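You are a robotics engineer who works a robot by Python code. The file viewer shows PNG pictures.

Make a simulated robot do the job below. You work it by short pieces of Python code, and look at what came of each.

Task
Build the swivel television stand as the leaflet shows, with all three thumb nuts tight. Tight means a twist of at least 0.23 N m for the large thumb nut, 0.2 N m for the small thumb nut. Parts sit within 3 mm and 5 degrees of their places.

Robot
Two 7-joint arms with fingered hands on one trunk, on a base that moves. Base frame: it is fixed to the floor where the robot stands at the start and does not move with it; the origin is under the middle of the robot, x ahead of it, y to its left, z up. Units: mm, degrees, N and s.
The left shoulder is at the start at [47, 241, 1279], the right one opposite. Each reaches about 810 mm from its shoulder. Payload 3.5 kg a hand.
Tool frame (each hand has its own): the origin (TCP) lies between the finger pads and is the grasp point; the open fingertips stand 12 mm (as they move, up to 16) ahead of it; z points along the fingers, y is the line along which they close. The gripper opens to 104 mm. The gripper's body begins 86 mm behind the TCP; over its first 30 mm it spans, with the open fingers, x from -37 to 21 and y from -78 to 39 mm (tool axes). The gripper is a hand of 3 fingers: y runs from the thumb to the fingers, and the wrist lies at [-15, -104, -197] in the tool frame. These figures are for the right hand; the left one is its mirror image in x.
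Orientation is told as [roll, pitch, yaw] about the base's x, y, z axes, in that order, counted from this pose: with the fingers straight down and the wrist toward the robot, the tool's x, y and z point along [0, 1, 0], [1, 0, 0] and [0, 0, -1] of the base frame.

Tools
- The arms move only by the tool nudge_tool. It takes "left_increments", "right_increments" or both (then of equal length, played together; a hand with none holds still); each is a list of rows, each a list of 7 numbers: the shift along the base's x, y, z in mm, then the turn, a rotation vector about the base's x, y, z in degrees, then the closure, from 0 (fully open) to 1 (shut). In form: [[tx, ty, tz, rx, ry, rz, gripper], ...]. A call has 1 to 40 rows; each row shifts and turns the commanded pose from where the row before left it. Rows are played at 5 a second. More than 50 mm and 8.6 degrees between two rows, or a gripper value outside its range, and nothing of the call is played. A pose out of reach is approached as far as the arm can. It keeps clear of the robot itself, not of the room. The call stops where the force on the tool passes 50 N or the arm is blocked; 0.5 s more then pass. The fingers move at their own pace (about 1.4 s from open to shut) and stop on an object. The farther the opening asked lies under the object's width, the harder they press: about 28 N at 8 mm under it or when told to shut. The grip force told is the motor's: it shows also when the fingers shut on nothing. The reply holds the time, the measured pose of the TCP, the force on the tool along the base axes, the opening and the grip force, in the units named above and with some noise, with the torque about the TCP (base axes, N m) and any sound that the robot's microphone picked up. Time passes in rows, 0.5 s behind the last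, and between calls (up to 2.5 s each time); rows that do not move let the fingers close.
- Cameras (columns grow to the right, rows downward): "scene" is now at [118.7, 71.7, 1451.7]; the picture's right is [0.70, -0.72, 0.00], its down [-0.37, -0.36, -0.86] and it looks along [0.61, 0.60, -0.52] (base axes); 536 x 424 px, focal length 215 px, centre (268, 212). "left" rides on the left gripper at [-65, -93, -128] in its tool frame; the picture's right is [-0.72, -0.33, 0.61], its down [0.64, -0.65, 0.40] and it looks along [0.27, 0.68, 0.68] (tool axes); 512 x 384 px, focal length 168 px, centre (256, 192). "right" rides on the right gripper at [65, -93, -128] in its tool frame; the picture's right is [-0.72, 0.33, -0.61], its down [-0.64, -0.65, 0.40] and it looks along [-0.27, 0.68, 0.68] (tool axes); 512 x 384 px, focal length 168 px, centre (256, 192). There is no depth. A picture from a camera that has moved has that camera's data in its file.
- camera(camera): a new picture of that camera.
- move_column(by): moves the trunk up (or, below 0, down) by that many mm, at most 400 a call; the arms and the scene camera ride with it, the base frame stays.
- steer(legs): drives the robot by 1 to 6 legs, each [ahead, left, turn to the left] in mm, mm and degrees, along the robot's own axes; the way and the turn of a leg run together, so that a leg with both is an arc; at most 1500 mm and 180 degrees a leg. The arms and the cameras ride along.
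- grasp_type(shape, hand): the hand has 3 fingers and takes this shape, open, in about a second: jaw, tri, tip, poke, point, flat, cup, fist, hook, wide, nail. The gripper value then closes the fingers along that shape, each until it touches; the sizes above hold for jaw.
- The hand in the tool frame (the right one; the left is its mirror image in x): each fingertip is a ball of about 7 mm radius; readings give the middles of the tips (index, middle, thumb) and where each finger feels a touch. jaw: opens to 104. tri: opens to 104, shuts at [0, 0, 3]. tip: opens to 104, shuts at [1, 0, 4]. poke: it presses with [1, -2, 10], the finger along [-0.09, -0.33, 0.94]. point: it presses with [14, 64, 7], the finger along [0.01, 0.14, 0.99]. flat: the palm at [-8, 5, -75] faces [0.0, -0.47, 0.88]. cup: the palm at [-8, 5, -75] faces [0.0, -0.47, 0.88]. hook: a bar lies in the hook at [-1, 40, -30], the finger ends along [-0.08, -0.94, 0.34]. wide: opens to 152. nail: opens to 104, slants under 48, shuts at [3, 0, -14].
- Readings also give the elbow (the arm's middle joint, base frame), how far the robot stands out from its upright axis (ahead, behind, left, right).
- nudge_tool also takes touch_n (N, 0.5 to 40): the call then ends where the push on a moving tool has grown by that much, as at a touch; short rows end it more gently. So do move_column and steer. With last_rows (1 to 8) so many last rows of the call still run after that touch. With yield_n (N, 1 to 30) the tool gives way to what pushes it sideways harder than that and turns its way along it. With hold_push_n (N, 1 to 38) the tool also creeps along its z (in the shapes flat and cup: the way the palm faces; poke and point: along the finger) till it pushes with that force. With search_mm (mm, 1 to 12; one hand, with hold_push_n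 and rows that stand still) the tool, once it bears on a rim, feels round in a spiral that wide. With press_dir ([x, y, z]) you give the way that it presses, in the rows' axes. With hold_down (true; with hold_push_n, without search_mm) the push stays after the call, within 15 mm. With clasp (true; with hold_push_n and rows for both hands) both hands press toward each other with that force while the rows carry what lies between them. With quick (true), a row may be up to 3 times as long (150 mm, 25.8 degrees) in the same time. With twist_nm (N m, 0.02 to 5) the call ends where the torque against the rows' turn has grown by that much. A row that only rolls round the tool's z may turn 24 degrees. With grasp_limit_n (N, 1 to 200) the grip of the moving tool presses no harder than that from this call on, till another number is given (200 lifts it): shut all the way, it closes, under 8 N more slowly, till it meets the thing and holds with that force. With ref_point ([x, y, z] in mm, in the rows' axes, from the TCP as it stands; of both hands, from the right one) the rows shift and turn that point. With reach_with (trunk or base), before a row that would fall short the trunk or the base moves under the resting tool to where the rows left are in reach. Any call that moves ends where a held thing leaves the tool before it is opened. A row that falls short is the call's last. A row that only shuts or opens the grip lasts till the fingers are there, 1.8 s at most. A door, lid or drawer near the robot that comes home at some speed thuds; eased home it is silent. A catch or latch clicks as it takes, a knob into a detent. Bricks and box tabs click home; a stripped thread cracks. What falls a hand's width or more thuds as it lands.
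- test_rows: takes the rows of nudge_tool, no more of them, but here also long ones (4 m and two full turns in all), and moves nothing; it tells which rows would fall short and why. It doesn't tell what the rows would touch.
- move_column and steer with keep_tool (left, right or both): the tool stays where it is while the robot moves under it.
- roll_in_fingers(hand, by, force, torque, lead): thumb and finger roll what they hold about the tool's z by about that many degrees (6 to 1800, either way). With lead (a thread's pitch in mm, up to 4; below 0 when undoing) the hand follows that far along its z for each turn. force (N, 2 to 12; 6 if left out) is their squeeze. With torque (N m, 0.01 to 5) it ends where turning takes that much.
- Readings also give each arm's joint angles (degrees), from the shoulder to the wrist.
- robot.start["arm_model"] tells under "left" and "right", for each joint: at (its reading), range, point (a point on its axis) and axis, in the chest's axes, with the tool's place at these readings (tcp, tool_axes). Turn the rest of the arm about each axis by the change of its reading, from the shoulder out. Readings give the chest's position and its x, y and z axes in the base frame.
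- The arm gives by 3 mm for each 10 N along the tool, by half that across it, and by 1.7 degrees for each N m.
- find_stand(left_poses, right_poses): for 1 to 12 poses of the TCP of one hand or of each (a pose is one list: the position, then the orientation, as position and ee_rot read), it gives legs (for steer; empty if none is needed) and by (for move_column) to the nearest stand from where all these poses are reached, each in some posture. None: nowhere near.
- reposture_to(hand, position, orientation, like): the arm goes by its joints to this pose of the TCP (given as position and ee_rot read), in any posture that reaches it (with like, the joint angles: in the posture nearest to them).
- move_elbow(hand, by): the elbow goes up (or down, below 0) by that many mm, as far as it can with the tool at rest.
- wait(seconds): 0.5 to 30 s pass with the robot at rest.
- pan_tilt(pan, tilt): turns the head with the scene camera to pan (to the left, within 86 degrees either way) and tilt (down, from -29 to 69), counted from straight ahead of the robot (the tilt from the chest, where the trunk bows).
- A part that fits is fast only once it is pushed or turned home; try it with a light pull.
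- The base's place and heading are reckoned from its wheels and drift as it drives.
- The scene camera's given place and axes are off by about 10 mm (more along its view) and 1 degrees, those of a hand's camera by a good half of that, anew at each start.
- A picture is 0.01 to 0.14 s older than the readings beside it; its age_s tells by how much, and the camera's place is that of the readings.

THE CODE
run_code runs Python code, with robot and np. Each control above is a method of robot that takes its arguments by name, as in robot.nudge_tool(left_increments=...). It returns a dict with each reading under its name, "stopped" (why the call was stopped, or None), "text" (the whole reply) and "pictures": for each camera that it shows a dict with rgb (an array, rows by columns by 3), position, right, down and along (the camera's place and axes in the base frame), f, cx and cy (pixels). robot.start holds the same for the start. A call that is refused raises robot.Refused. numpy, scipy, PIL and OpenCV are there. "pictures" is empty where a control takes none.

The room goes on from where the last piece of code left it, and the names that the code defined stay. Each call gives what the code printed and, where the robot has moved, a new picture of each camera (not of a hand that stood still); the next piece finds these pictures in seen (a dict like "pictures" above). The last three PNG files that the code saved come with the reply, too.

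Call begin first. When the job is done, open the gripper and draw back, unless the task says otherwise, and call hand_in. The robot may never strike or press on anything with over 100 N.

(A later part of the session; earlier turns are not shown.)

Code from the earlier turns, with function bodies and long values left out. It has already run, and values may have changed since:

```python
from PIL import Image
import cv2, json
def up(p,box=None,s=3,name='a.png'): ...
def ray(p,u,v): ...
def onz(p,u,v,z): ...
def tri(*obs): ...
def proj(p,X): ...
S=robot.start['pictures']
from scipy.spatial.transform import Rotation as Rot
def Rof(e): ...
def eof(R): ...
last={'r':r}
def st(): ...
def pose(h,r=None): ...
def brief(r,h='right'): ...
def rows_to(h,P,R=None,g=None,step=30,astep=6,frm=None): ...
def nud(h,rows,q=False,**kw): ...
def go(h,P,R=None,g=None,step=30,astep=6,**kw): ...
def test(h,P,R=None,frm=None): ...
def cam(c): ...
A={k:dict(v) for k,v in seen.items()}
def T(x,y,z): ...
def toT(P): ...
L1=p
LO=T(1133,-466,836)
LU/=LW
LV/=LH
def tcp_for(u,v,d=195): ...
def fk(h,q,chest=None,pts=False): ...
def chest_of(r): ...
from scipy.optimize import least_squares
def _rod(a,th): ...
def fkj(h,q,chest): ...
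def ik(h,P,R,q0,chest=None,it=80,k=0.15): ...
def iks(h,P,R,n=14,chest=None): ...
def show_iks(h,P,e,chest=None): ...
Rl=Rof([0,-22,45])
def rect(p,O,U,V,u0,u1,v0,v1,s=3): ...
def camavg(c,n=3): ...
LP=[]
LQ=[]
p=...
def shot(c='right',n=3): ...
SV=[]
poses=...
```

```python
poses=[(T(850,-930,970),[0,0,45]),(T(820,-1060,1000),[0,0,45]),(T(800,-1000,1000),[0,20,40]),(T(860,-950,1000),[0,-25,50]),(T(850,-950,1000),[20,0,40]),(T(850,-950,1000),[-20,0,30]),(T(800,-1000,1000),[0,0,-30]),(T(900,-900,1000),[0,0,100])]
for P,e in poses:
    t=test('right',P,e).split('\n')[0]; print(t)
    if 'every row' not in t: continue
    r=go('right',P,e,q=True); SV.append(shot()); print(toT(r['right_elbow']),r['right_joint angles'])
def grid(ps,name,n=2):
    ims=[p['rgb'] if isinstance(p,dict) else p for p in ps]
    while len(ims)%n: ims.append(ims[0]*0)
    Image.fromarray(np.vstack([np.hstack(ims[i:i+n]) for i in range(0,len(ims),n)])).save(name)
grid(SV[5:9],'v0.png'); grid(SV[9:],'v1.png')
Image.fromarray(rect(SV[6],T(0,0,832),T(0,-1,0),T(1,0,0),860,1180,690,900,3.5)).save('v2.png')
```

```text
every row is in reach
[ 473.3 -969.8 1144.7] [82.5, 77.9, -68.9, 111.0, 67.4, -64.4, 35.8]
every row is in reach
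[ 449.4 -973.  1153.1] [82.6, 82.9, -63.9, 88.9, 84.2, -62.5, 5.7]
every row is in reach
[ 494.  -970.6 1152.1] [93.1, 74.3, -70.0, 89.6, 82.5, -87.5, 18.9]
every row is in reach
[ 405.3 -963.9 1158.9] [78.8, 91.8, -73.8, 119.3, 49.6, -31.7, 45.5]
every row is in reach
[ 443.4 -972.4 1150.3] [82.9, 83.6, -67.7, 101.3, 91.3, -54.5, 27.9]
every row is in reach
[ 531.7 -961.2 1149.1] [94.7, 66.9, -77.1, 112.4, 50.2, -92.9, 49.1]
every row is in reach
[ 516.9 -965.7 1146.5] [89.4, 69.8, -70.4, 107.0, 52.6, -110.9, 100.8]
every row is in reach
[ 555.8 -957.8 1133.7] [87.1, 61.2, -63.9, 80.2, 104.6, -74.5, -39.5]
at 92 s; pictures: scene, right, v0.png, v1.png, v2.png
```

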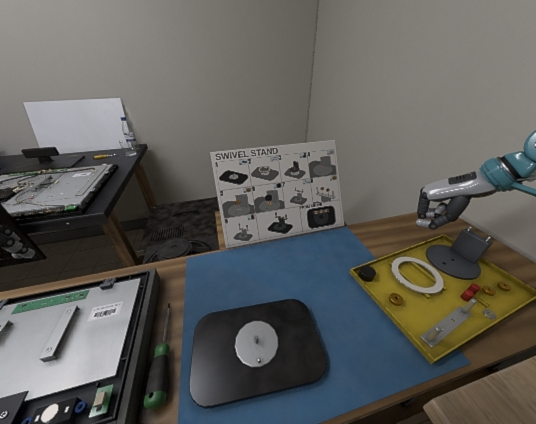

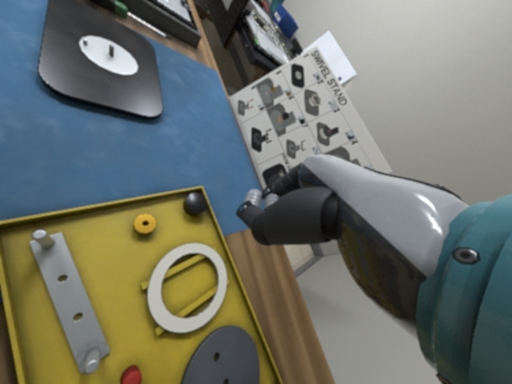

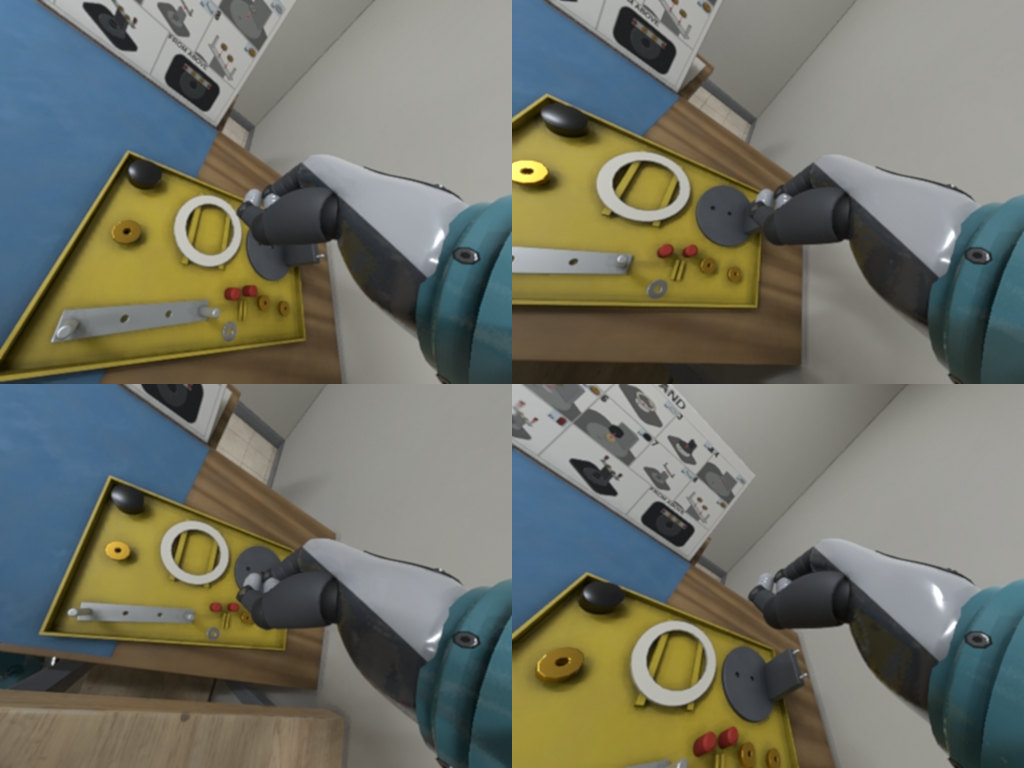

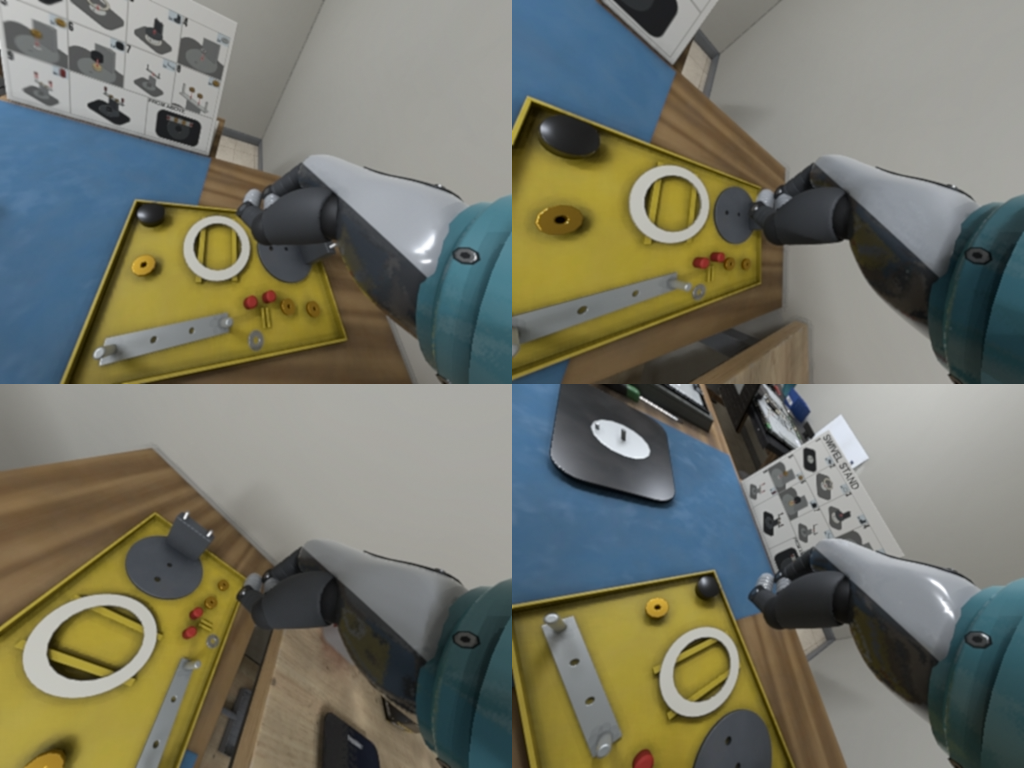

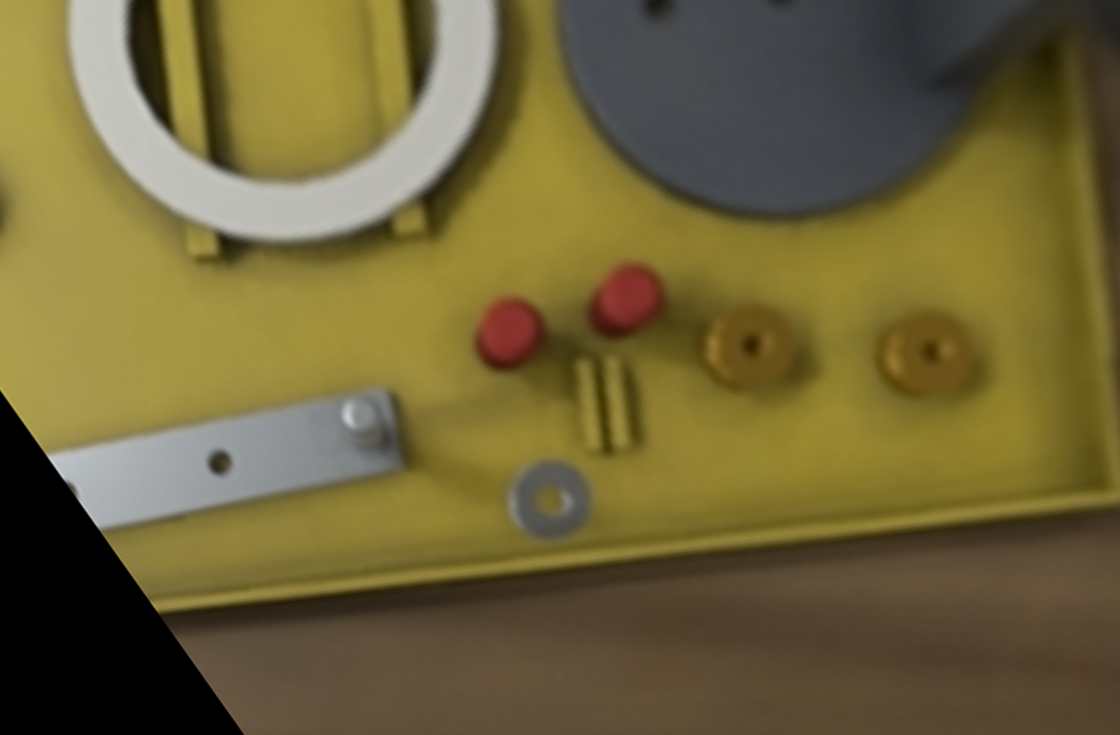

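```python
np.set_printoptions(precision=2,suppress=True)
def Rc(p):
    M=np.stack([p['right'],p['down'],p['along']],1); U,_,Vt=np.linalg.svd(M); return U@Vt
MN={}
for h in('left','right'):
    P0,Rt=pose(h,robot.start); MN[h]=(Rt.T@(S[h]['position']-P0),Rt.T@Rc(S[h])); print(MN[h])
CAL={'right':np.zeros(8),'left':np.zeros(8),'scene':np.zeros(8)}  # rotvec(deg) in cam frame, shift in cam frame, df, k1
def campose(p,c=None):
    c=CAL[p['cam']] if c is None else c; R=Rc(p)
    return p['position']+R@c[3:6],R@Rot.from_rotvec(c[:3],degrees=True).as_matrix(),c
def projc(p,X,c=None):
    o,R,c=campose(p,c); Y=(np.asarray(X,float)-o)@R
    z=np.where(Y[...,2:]>1,Y[...,2:],1e-3); xy=Y[...,:2]/z
    xy=xy*(1+c[7]*np.minimum((xy**2).sum(-1,keepdims=True),5))
    return xy*(p['f']+c[6])+[p['cx'],p['cy']]
def rayc(p,u,v):
    o,R,c=campose(p); xy=(np.array([u,v])-[p['cx'],p['cy']])/(p['f']+c[6]); x0=xy.copy()
    for _ in range(8): xy=x0/(1+c[7]*(xy@xy))
    d=R@np.r_[xy,1]; return o,d/np.linalg.norm(d)
ray=lambda p,u,v: rayc(p,u,v)
def rect(p,O,U,V,u0,u1,v0,v1,s=3,mask=False):
    uu,vv=np.meshgrid(np.arange(u0,u1,1/s),np.arange(v1,v0,-1/s))
    X=O+uu[...,None]*U+vv[...,None]*V
    m=np.clip(projc(p,X),-1e4,1e4).astype(np.float32)
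    im=cv2.remap(np.ascontiguousarray(p['rgb']),m[...,0]-0.5,m[...,1]-0.5,cv2.INTER_CUBIC)
    if mask: return im,cv2.remap(HM,m[...,0],m[...,1],cv2.INTER_NEAREST)
    return im
HM=np.ones((384,512),np.uint8); HM[:2]=0;HM[-2:]=0;HM[:,:2]=0;HM[:,-2:]=0
cv2.fillPoly(HM,[np.array([(232,205),(245,185),(275,176),(305,150),(345,150),(512,188),(512,384),(413,384),(408,328),(335,250),(255,250)])],0)
for p in LP+LQ: p['cam']='right'
EU,EV=T(0,-1,0),T(1,0,0)
def top(p,c,z,half,s=4): # plan view centred at T coords c
    return rect(p,T(c[0],c[1],z),EU,EV,-half,half,-half,half,s)
def match(X,U,V,views,half=9,srch=7,s=2.5,thr=0.8):
    pats=[]
    for i,p in enumerate(views):
        im,m=rect(p,X,U,V,-half-srch,half+srch,-half-srch,half+srch,s,True)
        if m.mean()<0.97: continue
        a=projc(p,[X,X+U,X+V]); res=np.linalg.svd(a[1:]-a[0])[1][-1]
        if res<0.35: continue
        pats.append((res,i,cv2.GaussianBlur(im,(0,0),1.2).astype(np.float32)))
    if len(pats)<3: return []
    pats.sort(key=lambda t:-t[0]); k=int(srch*s); ref=pats[0][2][k:-k,k:-k]; out=[]
    for res,i,im in pats:
        c=cv2.matchTemplate(im,ref,cv2.TM_CCOEFF_NORMED); _,mx,_,(x,y)=cv2.minMaxLoc(c)
        if mx<thr or x in(0,c.shape[1]-1) or y in(0,c.shape[0]-1): continue
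        dx=0.5*(c[y,x-1]-c[y,x+1])/(c[y,x-1]-2*c[y,x]+c[y,x+1]); dy=0.5*(c[y-1,x]-c[y+1,x])/(c[y-1,x]-2*c[y,x]+c[y+1,x])
        out.append((i,projc(views[i],X+U*(x+dx-k)/s-V*(y+dy-k)/s)))
    return out if len(out)>=3 else []
man={'h1':[(0,259,289),(1,188,272),(2,151,256),(6,201,208)],'h0':[(0,271,290),(1,209,269),(2,175,243),(6,217,213)],
'nL':[(0,115,308),(3,122,213),(5,127,231),(12,145,223)],'n1':[(1,199,350),(2,197,309),(6,196,265)],'n2':[(1,231,340),(2,224,285),(6,222,274)],
'b1':[(3,74,289),(5,124,319),(12,62,277)],'b2':[(3,114,306),(5,168,314),(6,61,262),(12,78,316)],'w':[(3,164,364),(5,229,331),(6,145,289),(9,255,341)],
'r1':[(1,142,366),(2,146,351),(6,154,250)],'r2':[(1,174,347),(2,170,320),(6,179,250)],
'tBL':[(0,118,212),(3,159,156),(5,128,152),(12,203,187)],'tBR':[(1,243,221),(2,193,184),(11,157,129)],'tFR':[(1,262,367),(2,255,289),(5,305,339),(6,246,306)]}
FT={}
for k,o in man.items():
    X,e=tri(*[(SV[i],u,v) for i,u,v in o]); FT[k]=X; print(k,toT(X),e)
```

```text
(array([ -64.78,  -92.69, -127.79]), array([[-0.72,  0.64,  0.27],
       [-0.33, -0.65,  0.68],
       [ 0.61,  0.4 ,  0.68]]))
(array([  64.06,  -92.11, -129.19]), array([[-0.72, -0.64, -0.27],
       [ 0.33, -0.65,  0.68],
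       [-0.62,  0.4 ,  0.68]]))
h1 [  902.76 -1048.28   826.24] [1.4, 1.6, 2.6, 1.5]
h0 [  906.6  -1084.24   823.79] [1.0, 1.1, 1.1, 1.1]
nL [ 845.02 -832.53  827.28] [1.3, 1.8, 2.6, 1.4]
n1 [  801.81 -1073.31   829.38] [1.1, 0.5, 0.8]
n2 [  800.53 -1129.52   821.11] [1.5, 1.6, 0.8]
b1 [ 757.81 -876.82  822.4 ] [1.8, 1.5, 0.8]
b2 [ 767.79 -921.95  825.22] [1.5, 1.3, 0.8, 1.9]
w [  757.28 -1017.84   819.74] [2.5, 1.1, 0.4, 2.1]
r1 [  804.81 -1003.7    835.81] [1.5, 0.4, 1.2]
r2 [  814.88 -1037.02   835.22] [1.8, 1.2, 1.2]
tBL [ 955.36 -777.48  826.67] [1.8, 1.7, 1.4, 2.5]
tBR [ 1001.06 -1158.86   826.2 ] [2.1, 1.6, 0.5]
tFR [  758.73 -1179.81   832.26] [3.0, 2.6, 2.0, 3.2]
at 92 s; pictures: none, as the robot has not moved
```

```python
views=SV+LP+LQ
feats=[[FT[k],EU,EV,9] for k in FT]
feats+=[[FT['tBL']+(FT['tFR']-FT['tBR']),EU,EV,10]]
for x,y,z in [(1125,-868,835),(830,-965,822),(835,-915,822)]: pass
# leaflet features
for p in [LP[0],LP[2],LQ[1],LQ[2]]:
    im,m=rect(p,LO,LU,LV,0,400,0,290,2,True)
    g=cv2.GaussianBlur(cv2.cvtColor(im,cv2.COLOR_RGB2GRAY),(0,0),2)
    for c in cv2.goodFeaturesToTrack(g,30,0.05,50,mask=cv2.erode(m,np.ones((41,41),np.uint8)),blockSize=15)[:,0]:
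        X=LO+LU*c[0]/2+LV*(290-c[1]/2)
        if all(np.linalg.norm(X-f[0])>18 for f in feats): feats.append([X,LU,LV,13])
def ba(feats,views,free,name='right',thr=0.8):
    obs=[];idx=[]
    for j,f in enumerate(feats):
        o=match(f[0],f[1],f[2],views,f[3],thr=thr)
        if o:
            obs+=[(len(idx),i,uv) for i,uv in o]; idx.append(j)
    J=np.array([o[0] for o in obs]);I=np.array([o[1] for o in obs]);UV=np.array([o[2] for o in obs])
    c0=CAL[name].copy(); nf=len(free)
    def res(x):
        c=c0.copy(); c[free]=x[:nf]; X=x[nf:].reshape(-1,3); e=np.zeros_like(UV)
        for i in set(I): e[I==i]=projc(views[i],X[J[I==i]],c)-UV[I==i]
        return np.r_[e.ravel(),c[3:6]*0.05]
    s=least_squares(res,np.r_[c0[free],np.array([feats[j][0] for j in idx]).ravel()],loss='soft_l1',f_scale=0.5,max_nfev=40)
    CAL[name][free]=s.x[:nf]
    for j,X in zip(idx,s.x[nf:].reshape(-1,3)): feats[j][0]=X
    e=s.fun[:-3].reshape(-1,2); cov=np.linalg.pinv(s.jac.T@s.jac)*0.4**2
    print(len(idx),len(obs),'rms',np.sqrt((e**2).mean()),'med',np.median(np.abs(e)),CAL[name],'sd',np.sqrt(np.diag(cov)[:nf]))
    return I,J,e
for it in range(3): I,J,e=ba(feats,views,[0,1,2,3,4,5])
print([ (int(i),e[I==i].mean(0).round(1).tolist()) for i in set(I)])
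c6=CAL['right'].copy(); import copy; f6=copy.deepcopy(feats)
for it in range(2): I,J,e=ba(feats,views,[0,1,2,3,4,5,6,7])
for k,f,g in zip(FT,feats,f6): print(k,toT(f[0]),toT(g[0]))
```

```text
48 244 rms 0.4466845961407569 med 0.24486504927011765 [-0.    0.54 -0.23  2.17 -3.55 -0.64  0.    0.  ] sd [0.03 0.04 0.03 0.38 0.27 0.3 ]
47 289 rms 0.4439807308214367 med 0.2516928194445356 [ 0.01  0.51 -0.23  2.46 -3.77 -0.7   0.    0.  ] sd [0.02 0.03 0.02 0.35 0.24 0.27]
47 289 rms 0.44442875149565453 med 0.2533674872128273 [ 0.    0.51 -0.23  2.43 -3.86 -0.68  0.    0.  ] sd [0.02 0.03 0.02 0.35 0.24 0.28]
[(0, [0.4, -0.1]), (1, [0.1, -0.4]), (2, [-0.4, 0.3]), (3, [0.4, 0.3]), (4, [-0.2, 0.0]), (5, [-0.9, -0.1]), (6, [-0.6, 0.1]), (7, [0.3, 0.4]), (8, [-0.3, -0.3]), (9, [-0.3, 0.2]), (10, [0.9, -0.6]), (11, [0.5, -0.7]), (12, [0.0, 0.3]), (13, [0.3, 0.1]), (14, [0.0, 0.5]), (15, [-0.2, -0.3]), (16, [0.4, -0.5]), (17, [-0.0, -0.0]), (18, [-0.3, -0.1])]
47 289 rms 0.4420525653066258 med 0.25018700867128985 [-0.02  0.54 -0.23  2.33 -4.01 -0.4  -0.17 -0.  ] sd [0.04 0.05 0.02 0.37 0.3  0.42 0.24 0.  ]
47 289 rms 0.4418784841180598 med 0.2529618547952168 [-0.02  0.54 -0.23  2.31 -3.98 -0.45 -0.15 -0.  ] sd [0.04 0.05 0.02 0.37 0.3  0.42 0.24 0.  ]
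h1 [  903.72 -1047.54   832.33] [  903.59 -1049.53   832.31]
h0 [  907.28 -1083.06   832.55] [  907.19 -1084.83   832.54]
nL [ 850.98 -840.31  838.67] [ 849.77 -837.92  838.56]
n1 [  806.85 -1078.2    833.36] [  806.03 -1078.     833.18]
n2 [  807.14 -1130.3    833.33] [  806.36 -1129.7    833.21]
b1 [ 766.62 -881.11  830.6 ] [ 765.01 -879.87  830.45]
b2 [ 770.95 -922.35  828.68] [ 771.31 -921.67  828.65]
w [  768.5  -1022.14   824.85] [  765.91 -1021.05   825.25]
r1 [  804.81 -1003.7    835.81] [  804.81 -1003.7    835.81]
r2 [  817.72 -1040.27   840.56] [  817.72 -1040.27   840.56]
tBL [ 955.89 -781.55  839.06] [ 955.47 -781.11  839.06]
tBR [ 1001.06 -1158.86   826.2 ] [ 1001.06 -1158.86   826.2 ]
tFR [  761.37 -1179.58   839.11] [  761.81 -1180.35   838.92]
at 92 s; pictures: none, as the robot has not moved
```

```python
CAL['right']=c6.copy(); feats=f6
BV=[]
for P,e in [(T(900,-700,980),[0,0,90]),(T(870,-600,930),[0,0,90]),(T(900,-560,920),[0,0,50]),(T(900,-600,920),[0,0,10]),(T(830,-520,920),[0,-15,50]),(T(930,-480,930),[0,10,80])]:
    t=test('right',P,e).split('\n')[0]; print(t)
    if 'every row' not in t: continue
    r=go('right',P,e,q=True); BV.append(shot()); print(toT(r['right_elbow']),r['right_joint angles'])
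grid(BV,'v0.png')
grid([top(p,(860,-500),832,150,1.7) for p in BV],'v1.png',3)
```

```text
every row is in reach
[ 600.74 -940.31 1128.7 ] [89.2, 52.6, -73.1, 114.2, 77.5, -64.9, 16.2]
every row is in reach
[ 645.4  -906.67 1095.1 ] [84.7, 41.9, -79.5, 124.5, 58.5, -66.6, 39.1]
every row is in reach
[ 713.57 -820.55 1079.9 ] [83.3, 21.1, -81.3, 117.6, 40.5, -96.6, 84.2]
every row is in reach
[ 732.74 -799.55 1121.6 ] [92.7, 15.3, -91.2, 108.8, 52.3, -111.3, 122.3]
every row is in reach
[ 754.72 -758.22 1179.4 ] [105.4, 7.2, -111.3, 134.5, 37.0, -101.9, 125.4]
every row is in reach
[ 749.49 -762.75 1201.2 ] [109.6, 8.2, -103.6, 95.7, 75.4, -61.1, 58.5]
at 103 s; pictures: scene, right, v0.png, v1.png
```

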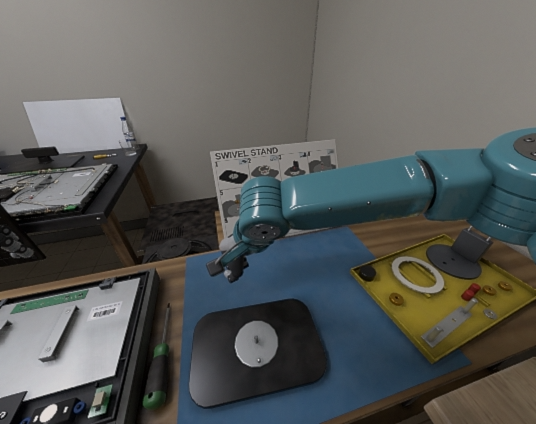

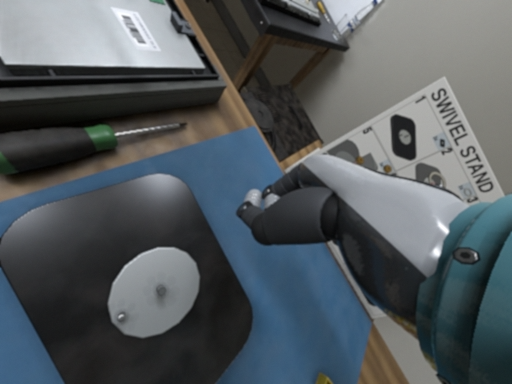

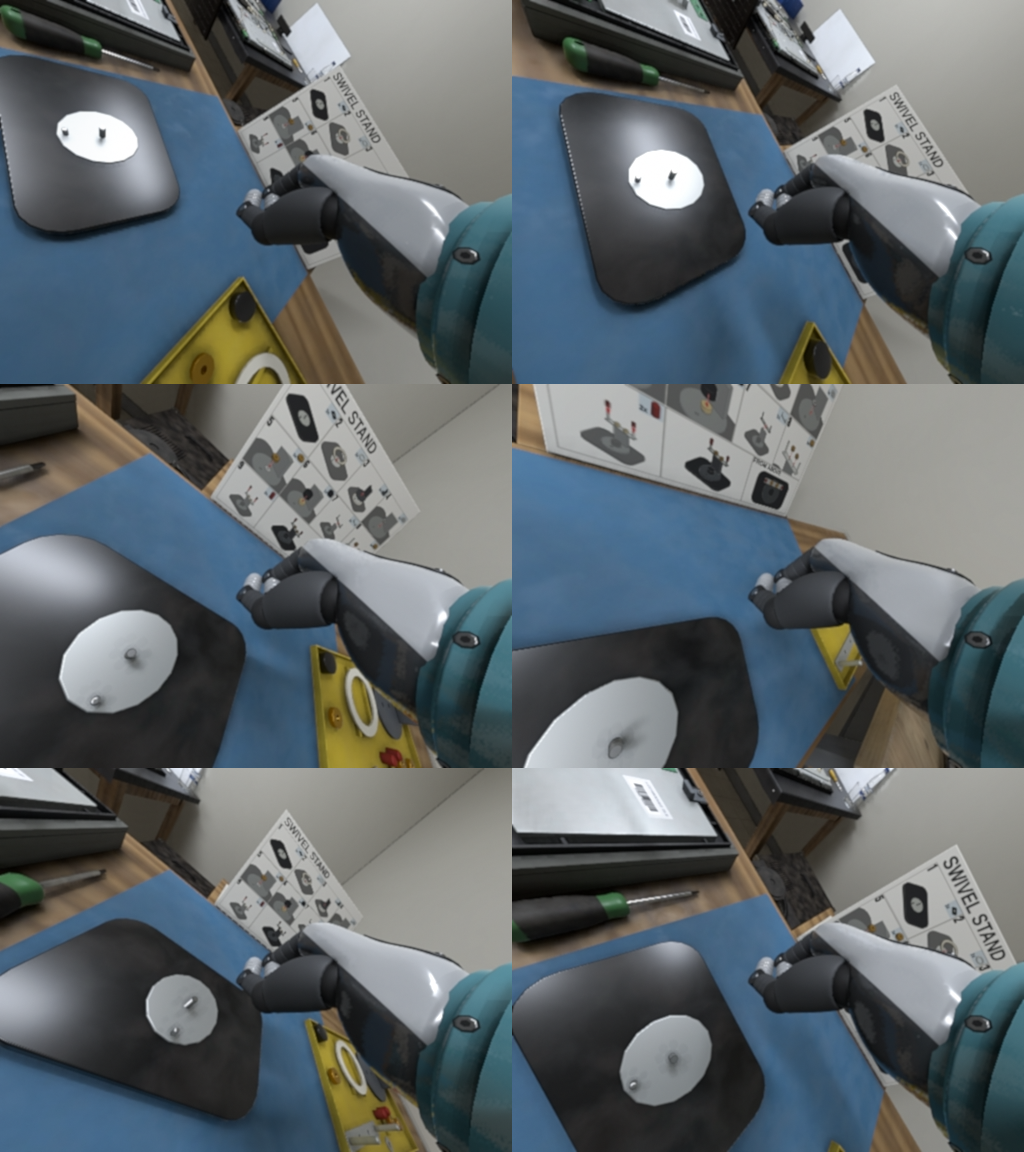

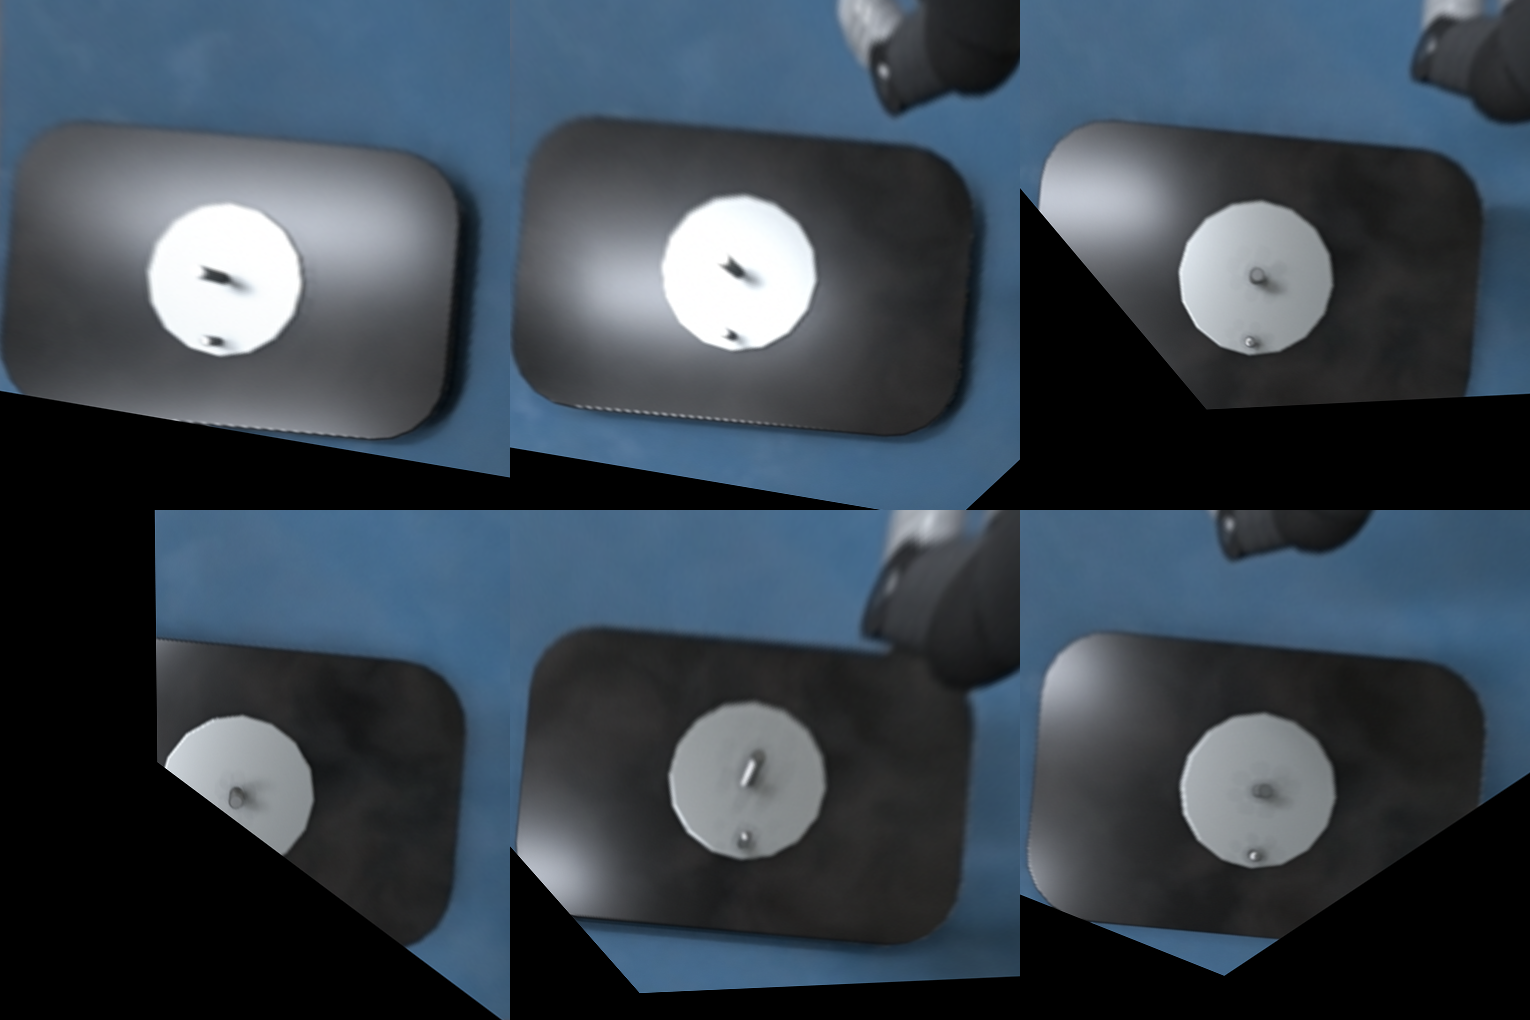

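```python
from scipy.ndimage import map_coordinates, gaussian_filter1d
def edges(p,C,r,w=5,chan=None,sign=0,n=48,mask=True,angs=None,U=None,V=None):
    im=p['rgb'].astype(float); out=[]
    U=EU if U is None else U; V=EV if V is None else V
    rr=np.arange(r-w,r+w+0.01,0.25)
    for a in (np.linspace(0,2*np.pi,n,endpoint=False) if angs is None else np.radians(angs)):
        d=U*np.cos(a)+V*np.sin(a); uv=projc(p,C+rr[:,None]*d)
        H,W=im.shape[:2]
        if (uv<2).any() or (uv[:,0]>W-3).any() or (uv[:,1]>H-3).any(): continue
        if mask is not False and p['cam']=='right':
            M=HM if mask is True else mask
            if not M[uv[:,1].astype(int),uv[:,0].astype(int)].all(): continue
        pr=np.stack([map_coordinates(im[...,k],[uv[:,1]-.5,uv[:,0]-.5],order=1) for k in range(3)],1)
        g=gaussian_filter1d(pr,2.5,axis=0,order=1,mode='nearest')
        g=np.linalg.norm(g,axis=1) if chan is None else (g@np.array(chan))*sign
        i=g.argmax()
        if i<2 or i>len(rr)-3 or g[i]<0.7: continue
        t=0.5*(g[i-1]-g[i+1])/(g[i-1]-2*g[i]+g[i+1]-1e-9)
        out.append(projc(p,C+(rr[i]+0.25*t)*d))
    return out
def onzc(p,uv,z):
    o,R,c=campose(p); uv=np.atleast_2d(uv); xy=(uv-[p['cx'],p['cy']])/(p['f']+c[6]); d=np.c_[xy,np.ones(len(xy))]@R.T
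    return o+d*((z-o[2])/d[:,2:])
def fitcirc(views,C,r,ws=(6,3,2),fixz=False,fixr=False,per=False,**kw):
    x=np.r_[C,r].astype(float); free=[0,1]+([] if fixz else [2])+([] if fixr else [3])
    for w in ws:
        E=[(p,np.array(e)) for p in views for e in [edges(p,x[:3],x[3],w,**kw)] if len(e)>5]
        def res(y):
            z=x.copy(); z[free]=y
            return np.concatenate([np.linalg.norm(onzc(p,e,z[2])[:,:2]-z[:2],axis=1)-z[3] for p,e in E])
        s=least_squares(res,x[free],loss='soft_l1',f_scale=0.4); x[free]=s.x
    print('circle',toT(x[:3]),'r %.2f'%x[3],'n',len(s.fun),'views',len(E),'mad %.2f'%np.median(np.abs(s.fun)))
    if per:
        for p,e in E:
            Q=onzc(p,e,x[2])[:,:2]; t=least_squares(lambda y:np.linalg.norm(Q-y[:2],axis=1)-y[2],x[[0,1,3]],loss='soft_l1',f_scale=0.4).x
            print('    ',toT(np.r_[t[:2],0])[:2],round(t[2],2),len(e))
    return x[:3],x[3]
HUB,rh=fitcirc(BV,T(848,-487,836),45,chan=[.33,.33,.33],sign=-1,per=True)
RING,ro=fitcirc(SV,T(891,-940,836),60,chan=[0,0,1],sign=-1,per=True)
RINGi,ri=fitcirc(SV,RING,44,chan=[0,0,1],sign=1)
TT,rt=fitcirc(SV,T(904,-1081,832),62,chan=[0.5,0.5,-1],sign=1,angs=np.arange(70,290,6))
grid([top(p,toT(HUB),HUB[2],55,4.5) for p in BV],'v1.png',3)
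```

```text
circle [ 845.51 -487.91  840.23] r 43.55 n 267 views 6 mad 0.54
     [ 844.35 -487.85] 43.35 48
     [ 846.37 -488.08] 43.4 48
     [ 845.96 -488.13] 43.21 48
     [ 845.52 -488.74] 43.5 27
     [ 845.57 -487.  ] 43.8 48
     [ 845.23 -487.93] 43.72 48
circle [ 894.91 -942.45  837.19] r 60.61 n 577 views 13 mad 0.55
     [ 894.81 -941.84] 60.51 48
     [ 893.91 -942.69] 60.41 48
     [ 894.7  -943.66] 60.37 24
     [ 894.2  -942.03] 60.78 48
     [ 895.02 -942.63] 60.74 30
     [ 895.3  -943.13] 60.53 45
     [ 895.21 -943.38] 60.63 48
     [ 895.56 -942.3 ] 60.82 48
     [ 895.2  -943.43] 60.54 48
     [ 895.3  -943.15] 60.66 46
     [ 894.64 -941.62] 60.74 48
     [ 894.82 -941.51] 60.43 48
     [ 894.94 -941.84] 60.4 48
circle [ 894.62 -942.32  836.86] r 43.95 n 584 views 13 mad 0.57
circle [  908.26 -1086.9    827.74] r 65.62 n 384 views 12 mad 0.47
at 103 s; pictures: v1.png
```

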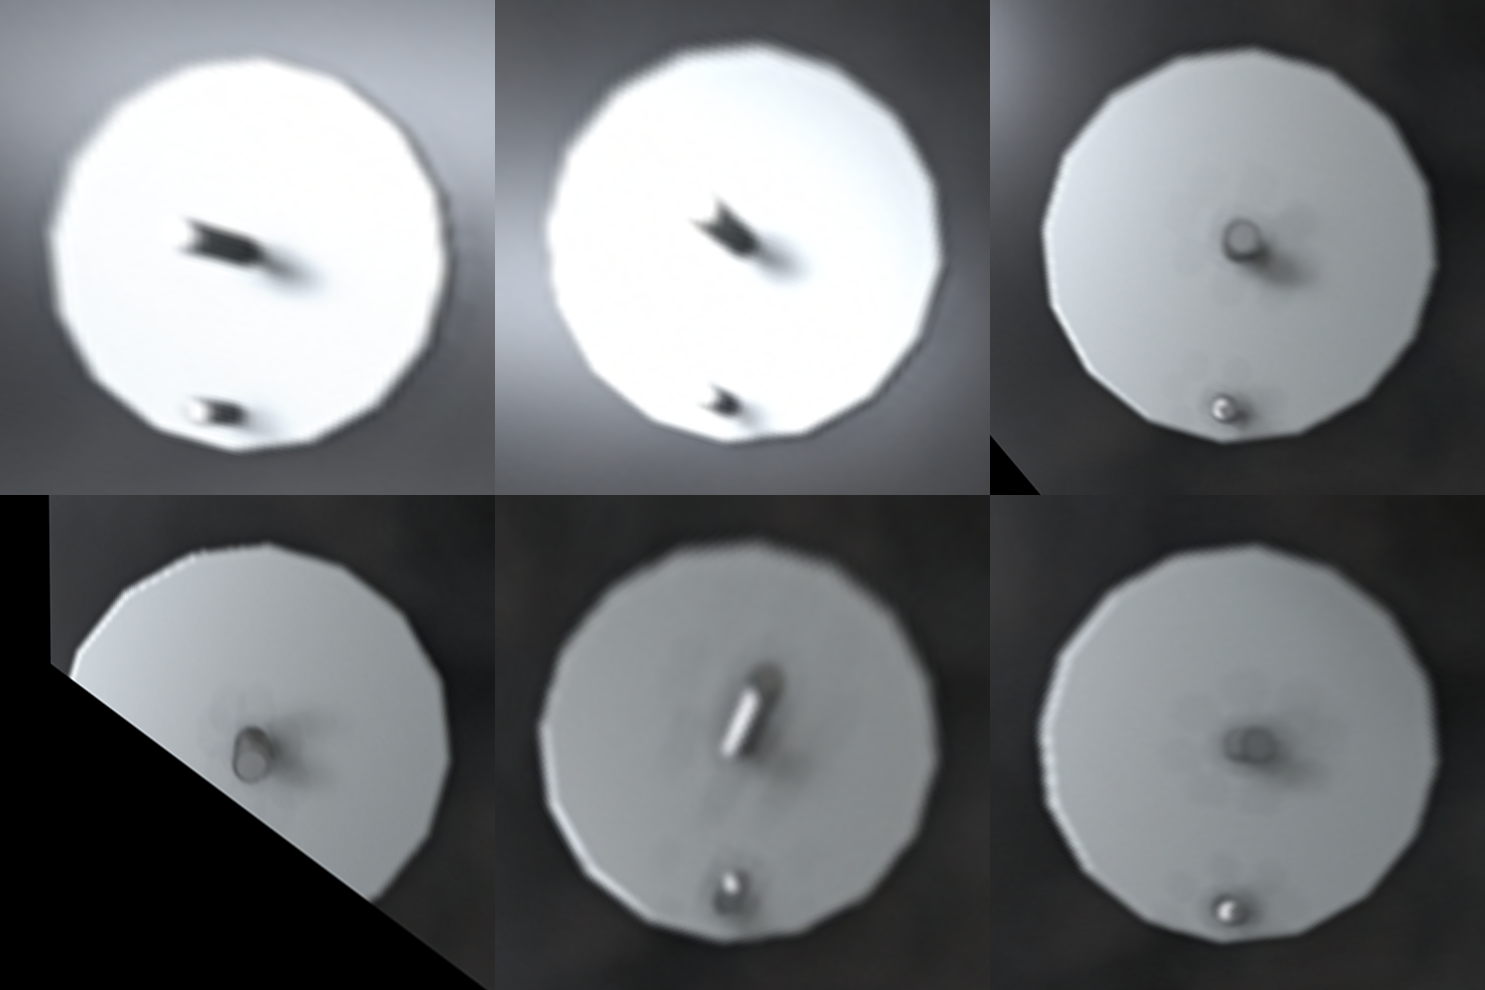

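```python
r=go('right',T(895,-800,960),[0,0,40],q=True)
r=go('right',RING+[0,0,110],[0,0,15])
print(r['right_joint angles'])
r=robot.grasp_type(shape='wide',hand='right'); last['r']=r; print(r['right_fingertips'],r['right_grip_width'])
def setg(h,g,n=1,**kw): 
    r=nud(h,[[0,0,0,0,0,0,float(g)]]*n,q=True,**kw); print('g',g,'w',r[h+'_grip_width'],'gf',r[h+'_grip_force'],r[h+'_fingertips'],'F',r[h+'_force']); return r
for g in(0.1,0.2,0.3,0.05): setg('right',g)
def tips(h,r=None):
    r=r or last['r']; P,R=pose(h,r); return P+np.array(r[h+'_fingertips'])@R.T
def overlay(p,pts=(),circs=(),box=None,s=4,name='v0.png',balls=()):
    box=box or (0,0,p['rgb'].shape[1],p['rgb'].shape[0])
    im=cv2.resize(np.ascontiguousarray(p['rgb'][box[1]:box[3],box[0]:box[2]]),None,fx=s,fy=s,interpolation=cv2.INTER_CUBIC)
    f=lambda X:((projc(p,X)-box[:2])*s-0.5)
    for X in pts: cv2.drawMarker(im,tuple(map(int,f(X).round())),(255,0,255),cv2.MARKER_CROSS,10,1)
    a=np.linspace(0,2*np.pi,37)[:,None]
    for C,rr in circs:
        for x in f(C+rr*(np.cos(a)*EU+np.sin(a)*EV)): cv2.circle(im,tuple(map(int,x.round())),1,(0,255,0),-1)
    for C in balls:
        d=C-campose(p)[0]; d/=np.linalg.norm(d); u=np.cross(d,[0,0,1.]); u/=np.linalg.norm(u); v=np.cross(d,u)
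        for x in f(C+7*(np.cos(a)*u+np.sin(a)*v))[::2]: cv2.circle(im,tuple(map(int,x.round())),1,(255,0,0),-1)
    if name: Image.fromarray(im).save(name)
    return im
p=shot(); overlay(p,[RING],[(RING,60),(RING,44.5)],(100,130,330,384),4,balls=tips('right'));
```

```text
t 107.3 stop: None | pos [1263.6, 302.8, 947.8] rot [-0.1, 0.5, 14.8] F [-0.6, 0.8, 1.1] T [-0.01, 0.0, 0.02] w 0.0 gf 0.0
   extra {"right joints allow a turn about the tool's z of": [120.0, -130.0]}
[114.5, 63.4, -112.6, 102.9, 58.4, -68.5, 77.7]
[[6.6, 78.9, -11.4], [-10.6, 74.6, -9.5], [1.4, -80.1, -10.7]] 125.3
g 0.1 w 137.8 gf 0.0 [[5.2, 75.1, -7.8], [-10.8, 75.5, -6.3], [-0.6, -76.9, -9.2]] F [-0.3, 0.8, 0.3]
g 0.2 w 122.4 gf 0.1 [[6.6, 67.6, -1.9], [-10.7, 67.0, -0.8], [0.9, -68.4, -3.2]] F [-0.1, -0.5, -0.1]
g 0.3 w 105.5 gf 0.0 [[6.4, 59.9, 2.2], [-11.5, 59.2, 3.5], [-0.1, -60.5, 1.1]] F [0.5, 0.6, 0.7]
g 0.05 w 144.6 gf 0.1 [[6.4, 77.9, -10.5], [-10.5, 79.1, -9.7], [0.1, -79.7, -11.1]] F [0.7, 0.9, -0.1]
at 113 s; pictures: scene, right, v0.png
```

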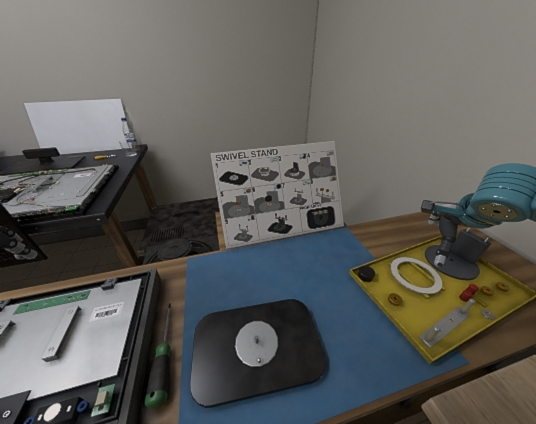

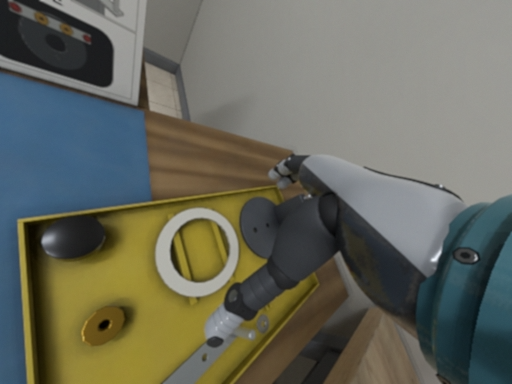

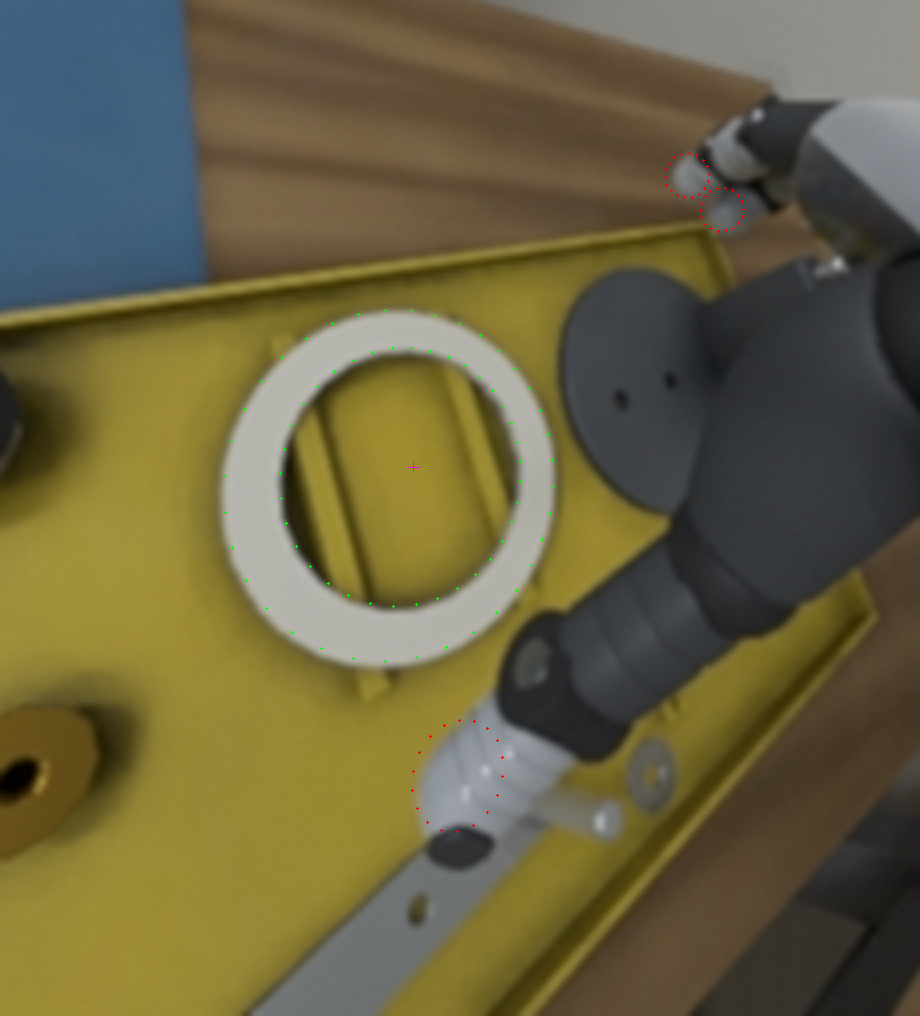

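```python
def gofine(h,P,R,n=2,tol=0.5,q=True,**kw):
    r=go(h,P,R,q=True,**kw)
    for i in range(n):
        if r['stopped']: break
        p,Rm=meas(h,2)
        Rt=Rof(R) if np.ndim(R)==1 else R
        if np.linalg.norm(p-P)<tol and Rot.from_matrix(Rt@Rm.T).magnitude()<np.radians(0.25): break
        r=nud(h,rows_to(h,P,R,frm=(p,Rm)),q=True,**kw)
    if not q: brief(last['r'],h)
    return last['r']
def meas(h,n=3):
    ps=[];Rs=[]
    for i in range(n):
        r=st(); p,R=pose(h,r); ps.append(p); Rs.append(R)
    return np.mean(ps,0),Rot.from_matrix(np.array(Rs)).mean().as_matrix()
setg('right',0.1)
Rg=Rof([0,0,15]); Pg=RING-Rg@np.array([-1.5,-0.7,0]); Pg[2]=833.5
gofine('right',Pg+[0,0,25],Rg,q=False)
r=go('right',Pg,Rg,step=5,touch_n=3)
p=shot(); overlay(p,[RING],[(RING,60),(RING,44.5)],(150,130,380,384),4,balls=tips('right'));
print(toT(tips('right')))
```

```text
g 0.1 w 136.5 gf 0.1 [[5.6, 75.9, -8.2], [-11.1, 74.2, -6.3], [-0.1, -76.6, -7.5]] F [-0.5, 0.0, 0.9]
t 117.8 stop: None | pos [1265.0, 305.2, 857.7] rot [0.1, -0.1, 14.9] F [-0.7, 0.2, 0.1] T [0.01, 0.01, 0.03] w 136.5 gf 0.1
   extra {"right joints allow a turn about the tool's z of": [110.0, -40.0]}
t 119.2 stop: None | pos [1264.1, 304.4, 834.2] rot [0.1, -0.1, 14.9] F [-0.8, 0.2, -0.4] T [-0.05, 0.0, -0.03] w 136.5 gf 0.0
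   extra {"right joints allow a turn about the tool's z of": [110.0, -40.0]}
[[  953.19  -992.35   842.54]
 [  941.37 -1002.87   841.71]
 [  841.51  -888.35   841.57]]
at 119 s; pictures: scene, right, v0.png
```

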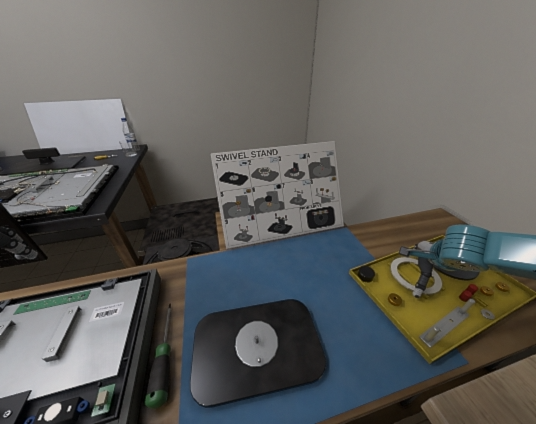

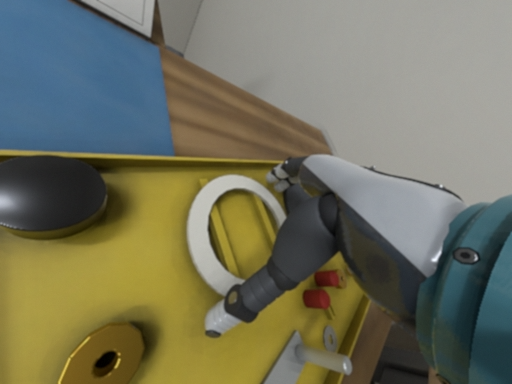

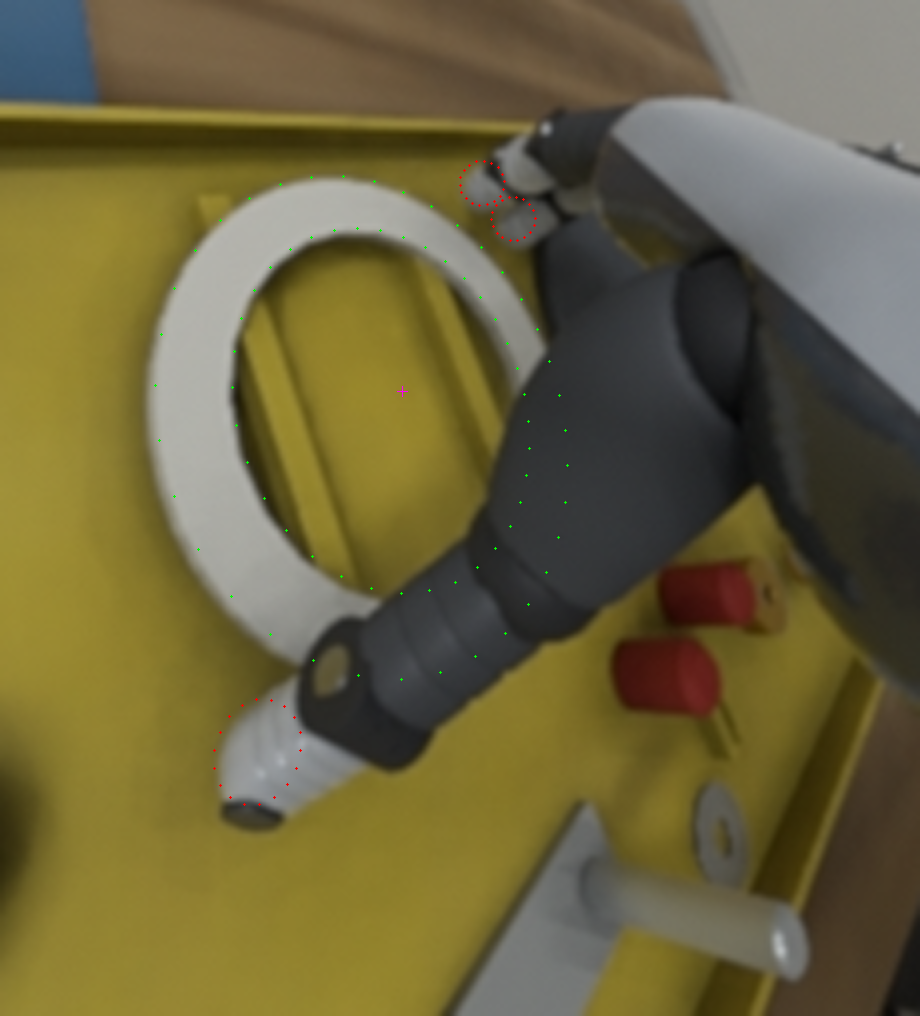

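```python
nud('right',[[0,0,-0.7,0,0,0,0.1]],q=True)
setg('right',0.18)
r=setg('right',0.35,3,grasp_limit_n=10)
print(r['text'])
r=nud('right',[[0,0,5,0,0,0,0.35]]*6)
print(r['right_fingertips'])
p=shot(); P,R=pose('right'); C=P+R@np.array([-1.5,-0.7,-3.5]); overlay(p,[C],[(C,60),(C,44.5)],(150,130,380,384),4,balls=tips('right'));
```

```text
g 0.18 w 123.8 gf 0.1 [[5.7, 69.0, -3.5], [-11.3, 68.6, -1.8], [0.8, -70.4, -3.4]] F [-1.2, 1.2, -0.6]
g 0.35 w 115.2 gf 10.2 [[6.0, 64.9, 0.3], [-11.4, 62.4, 1.0], [-0.1, -65.1, -2.2]] F [-0.4, -0.7, 1.1]
time_s: 122.0
left_position: [571.5, 751.2, 1055.0]
left_ee_rot: [0.0, -0.1, 44.6]
left_force: [-0.6, -0.2, 0.1]
left_mean force: [0.07, -0.02, 0.08]
left_wrist_torque: [0.01, 0.0, 0.01]
left_grip_width: 103.6
left_grip_force: 0.0
left_shape: jaw
left_fingertips: [[-5.3, 57.8, 2.8], [10.9, 58.5, 4.5], [-0.4, -59.0, 2.5]]
left_joint angles: [-0.4, 71.3, 43.3, 131.2, 77.3, -94.7, 27.4]
left_elbow: [274.5, 624.1, 1080.7]
right_position: [1265.3, 303.8, 834.4]
right_ee_rot: [0.1, -0.2, 14.9]
right_force: [-0.4, -0.7, 1.1]
right_mean force: [-0.07, -0.4, 1.33]
right_wrist_torque: [0.0, -0.09, -0.02]
right_grip_width: 115.2
right_grip_force: 10.2
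right_shape: wide
right_fingertips: [[6.0, 64.9, 0.3], [-11.4, 62.4, 1.0], [-0.1, -65.1, -2.2]]
right_touch: [[7.0, 59.1, -2.2], [-11.0, 58.0, 0.5], [-0.7, -60.0, -3.2]]
right_joint angles: [99.7, 59.3, -115.8, 97.2, 44.9, -57.0, 89.5]
right_elbow: [1110.4, 14.5, 1148.7]
right joints allow a turn about the tool's z of: [110.0, -40.0]
trunk travel left (down, up): [-259.0, 495.0]
robot x, y, heading: [589.9, 185.3, 44.5]
stands out: [636.0, 240.0, 603.0, 559.0]
chest position: [627.2, 224.3, 1166.2]
chest axes: [[0.7026, 0.693, -0.1616], [-0.7022, 0.712, -0.0001], [0.115, 0.1135, 0.9869]]
head pan, tilt: [0.1, 35.1]
t 123.7 stop: None | pos [1263.9, 303.6, 862.0] rot [0.1, -0.1, 14.9] F [-0.6, 0.4, 0.2] T [0.0, 0.02, -0.01] w 114.5 gf 10.2
   extra {'right_touch': [[6.9, 59.1, -2.6], [-11.0, 58.7, 1.0], [0.0, -59.6, -1.8]], "right joints allow a turn about the tool's z of": [110.0, -40.0]}
[[6.0, 64.9, 0.3], [-11.1, 63.3, 1.4], [0.2, -65.0, -1.4]]
at 124 s; pictures: scene, right, v0.png
```

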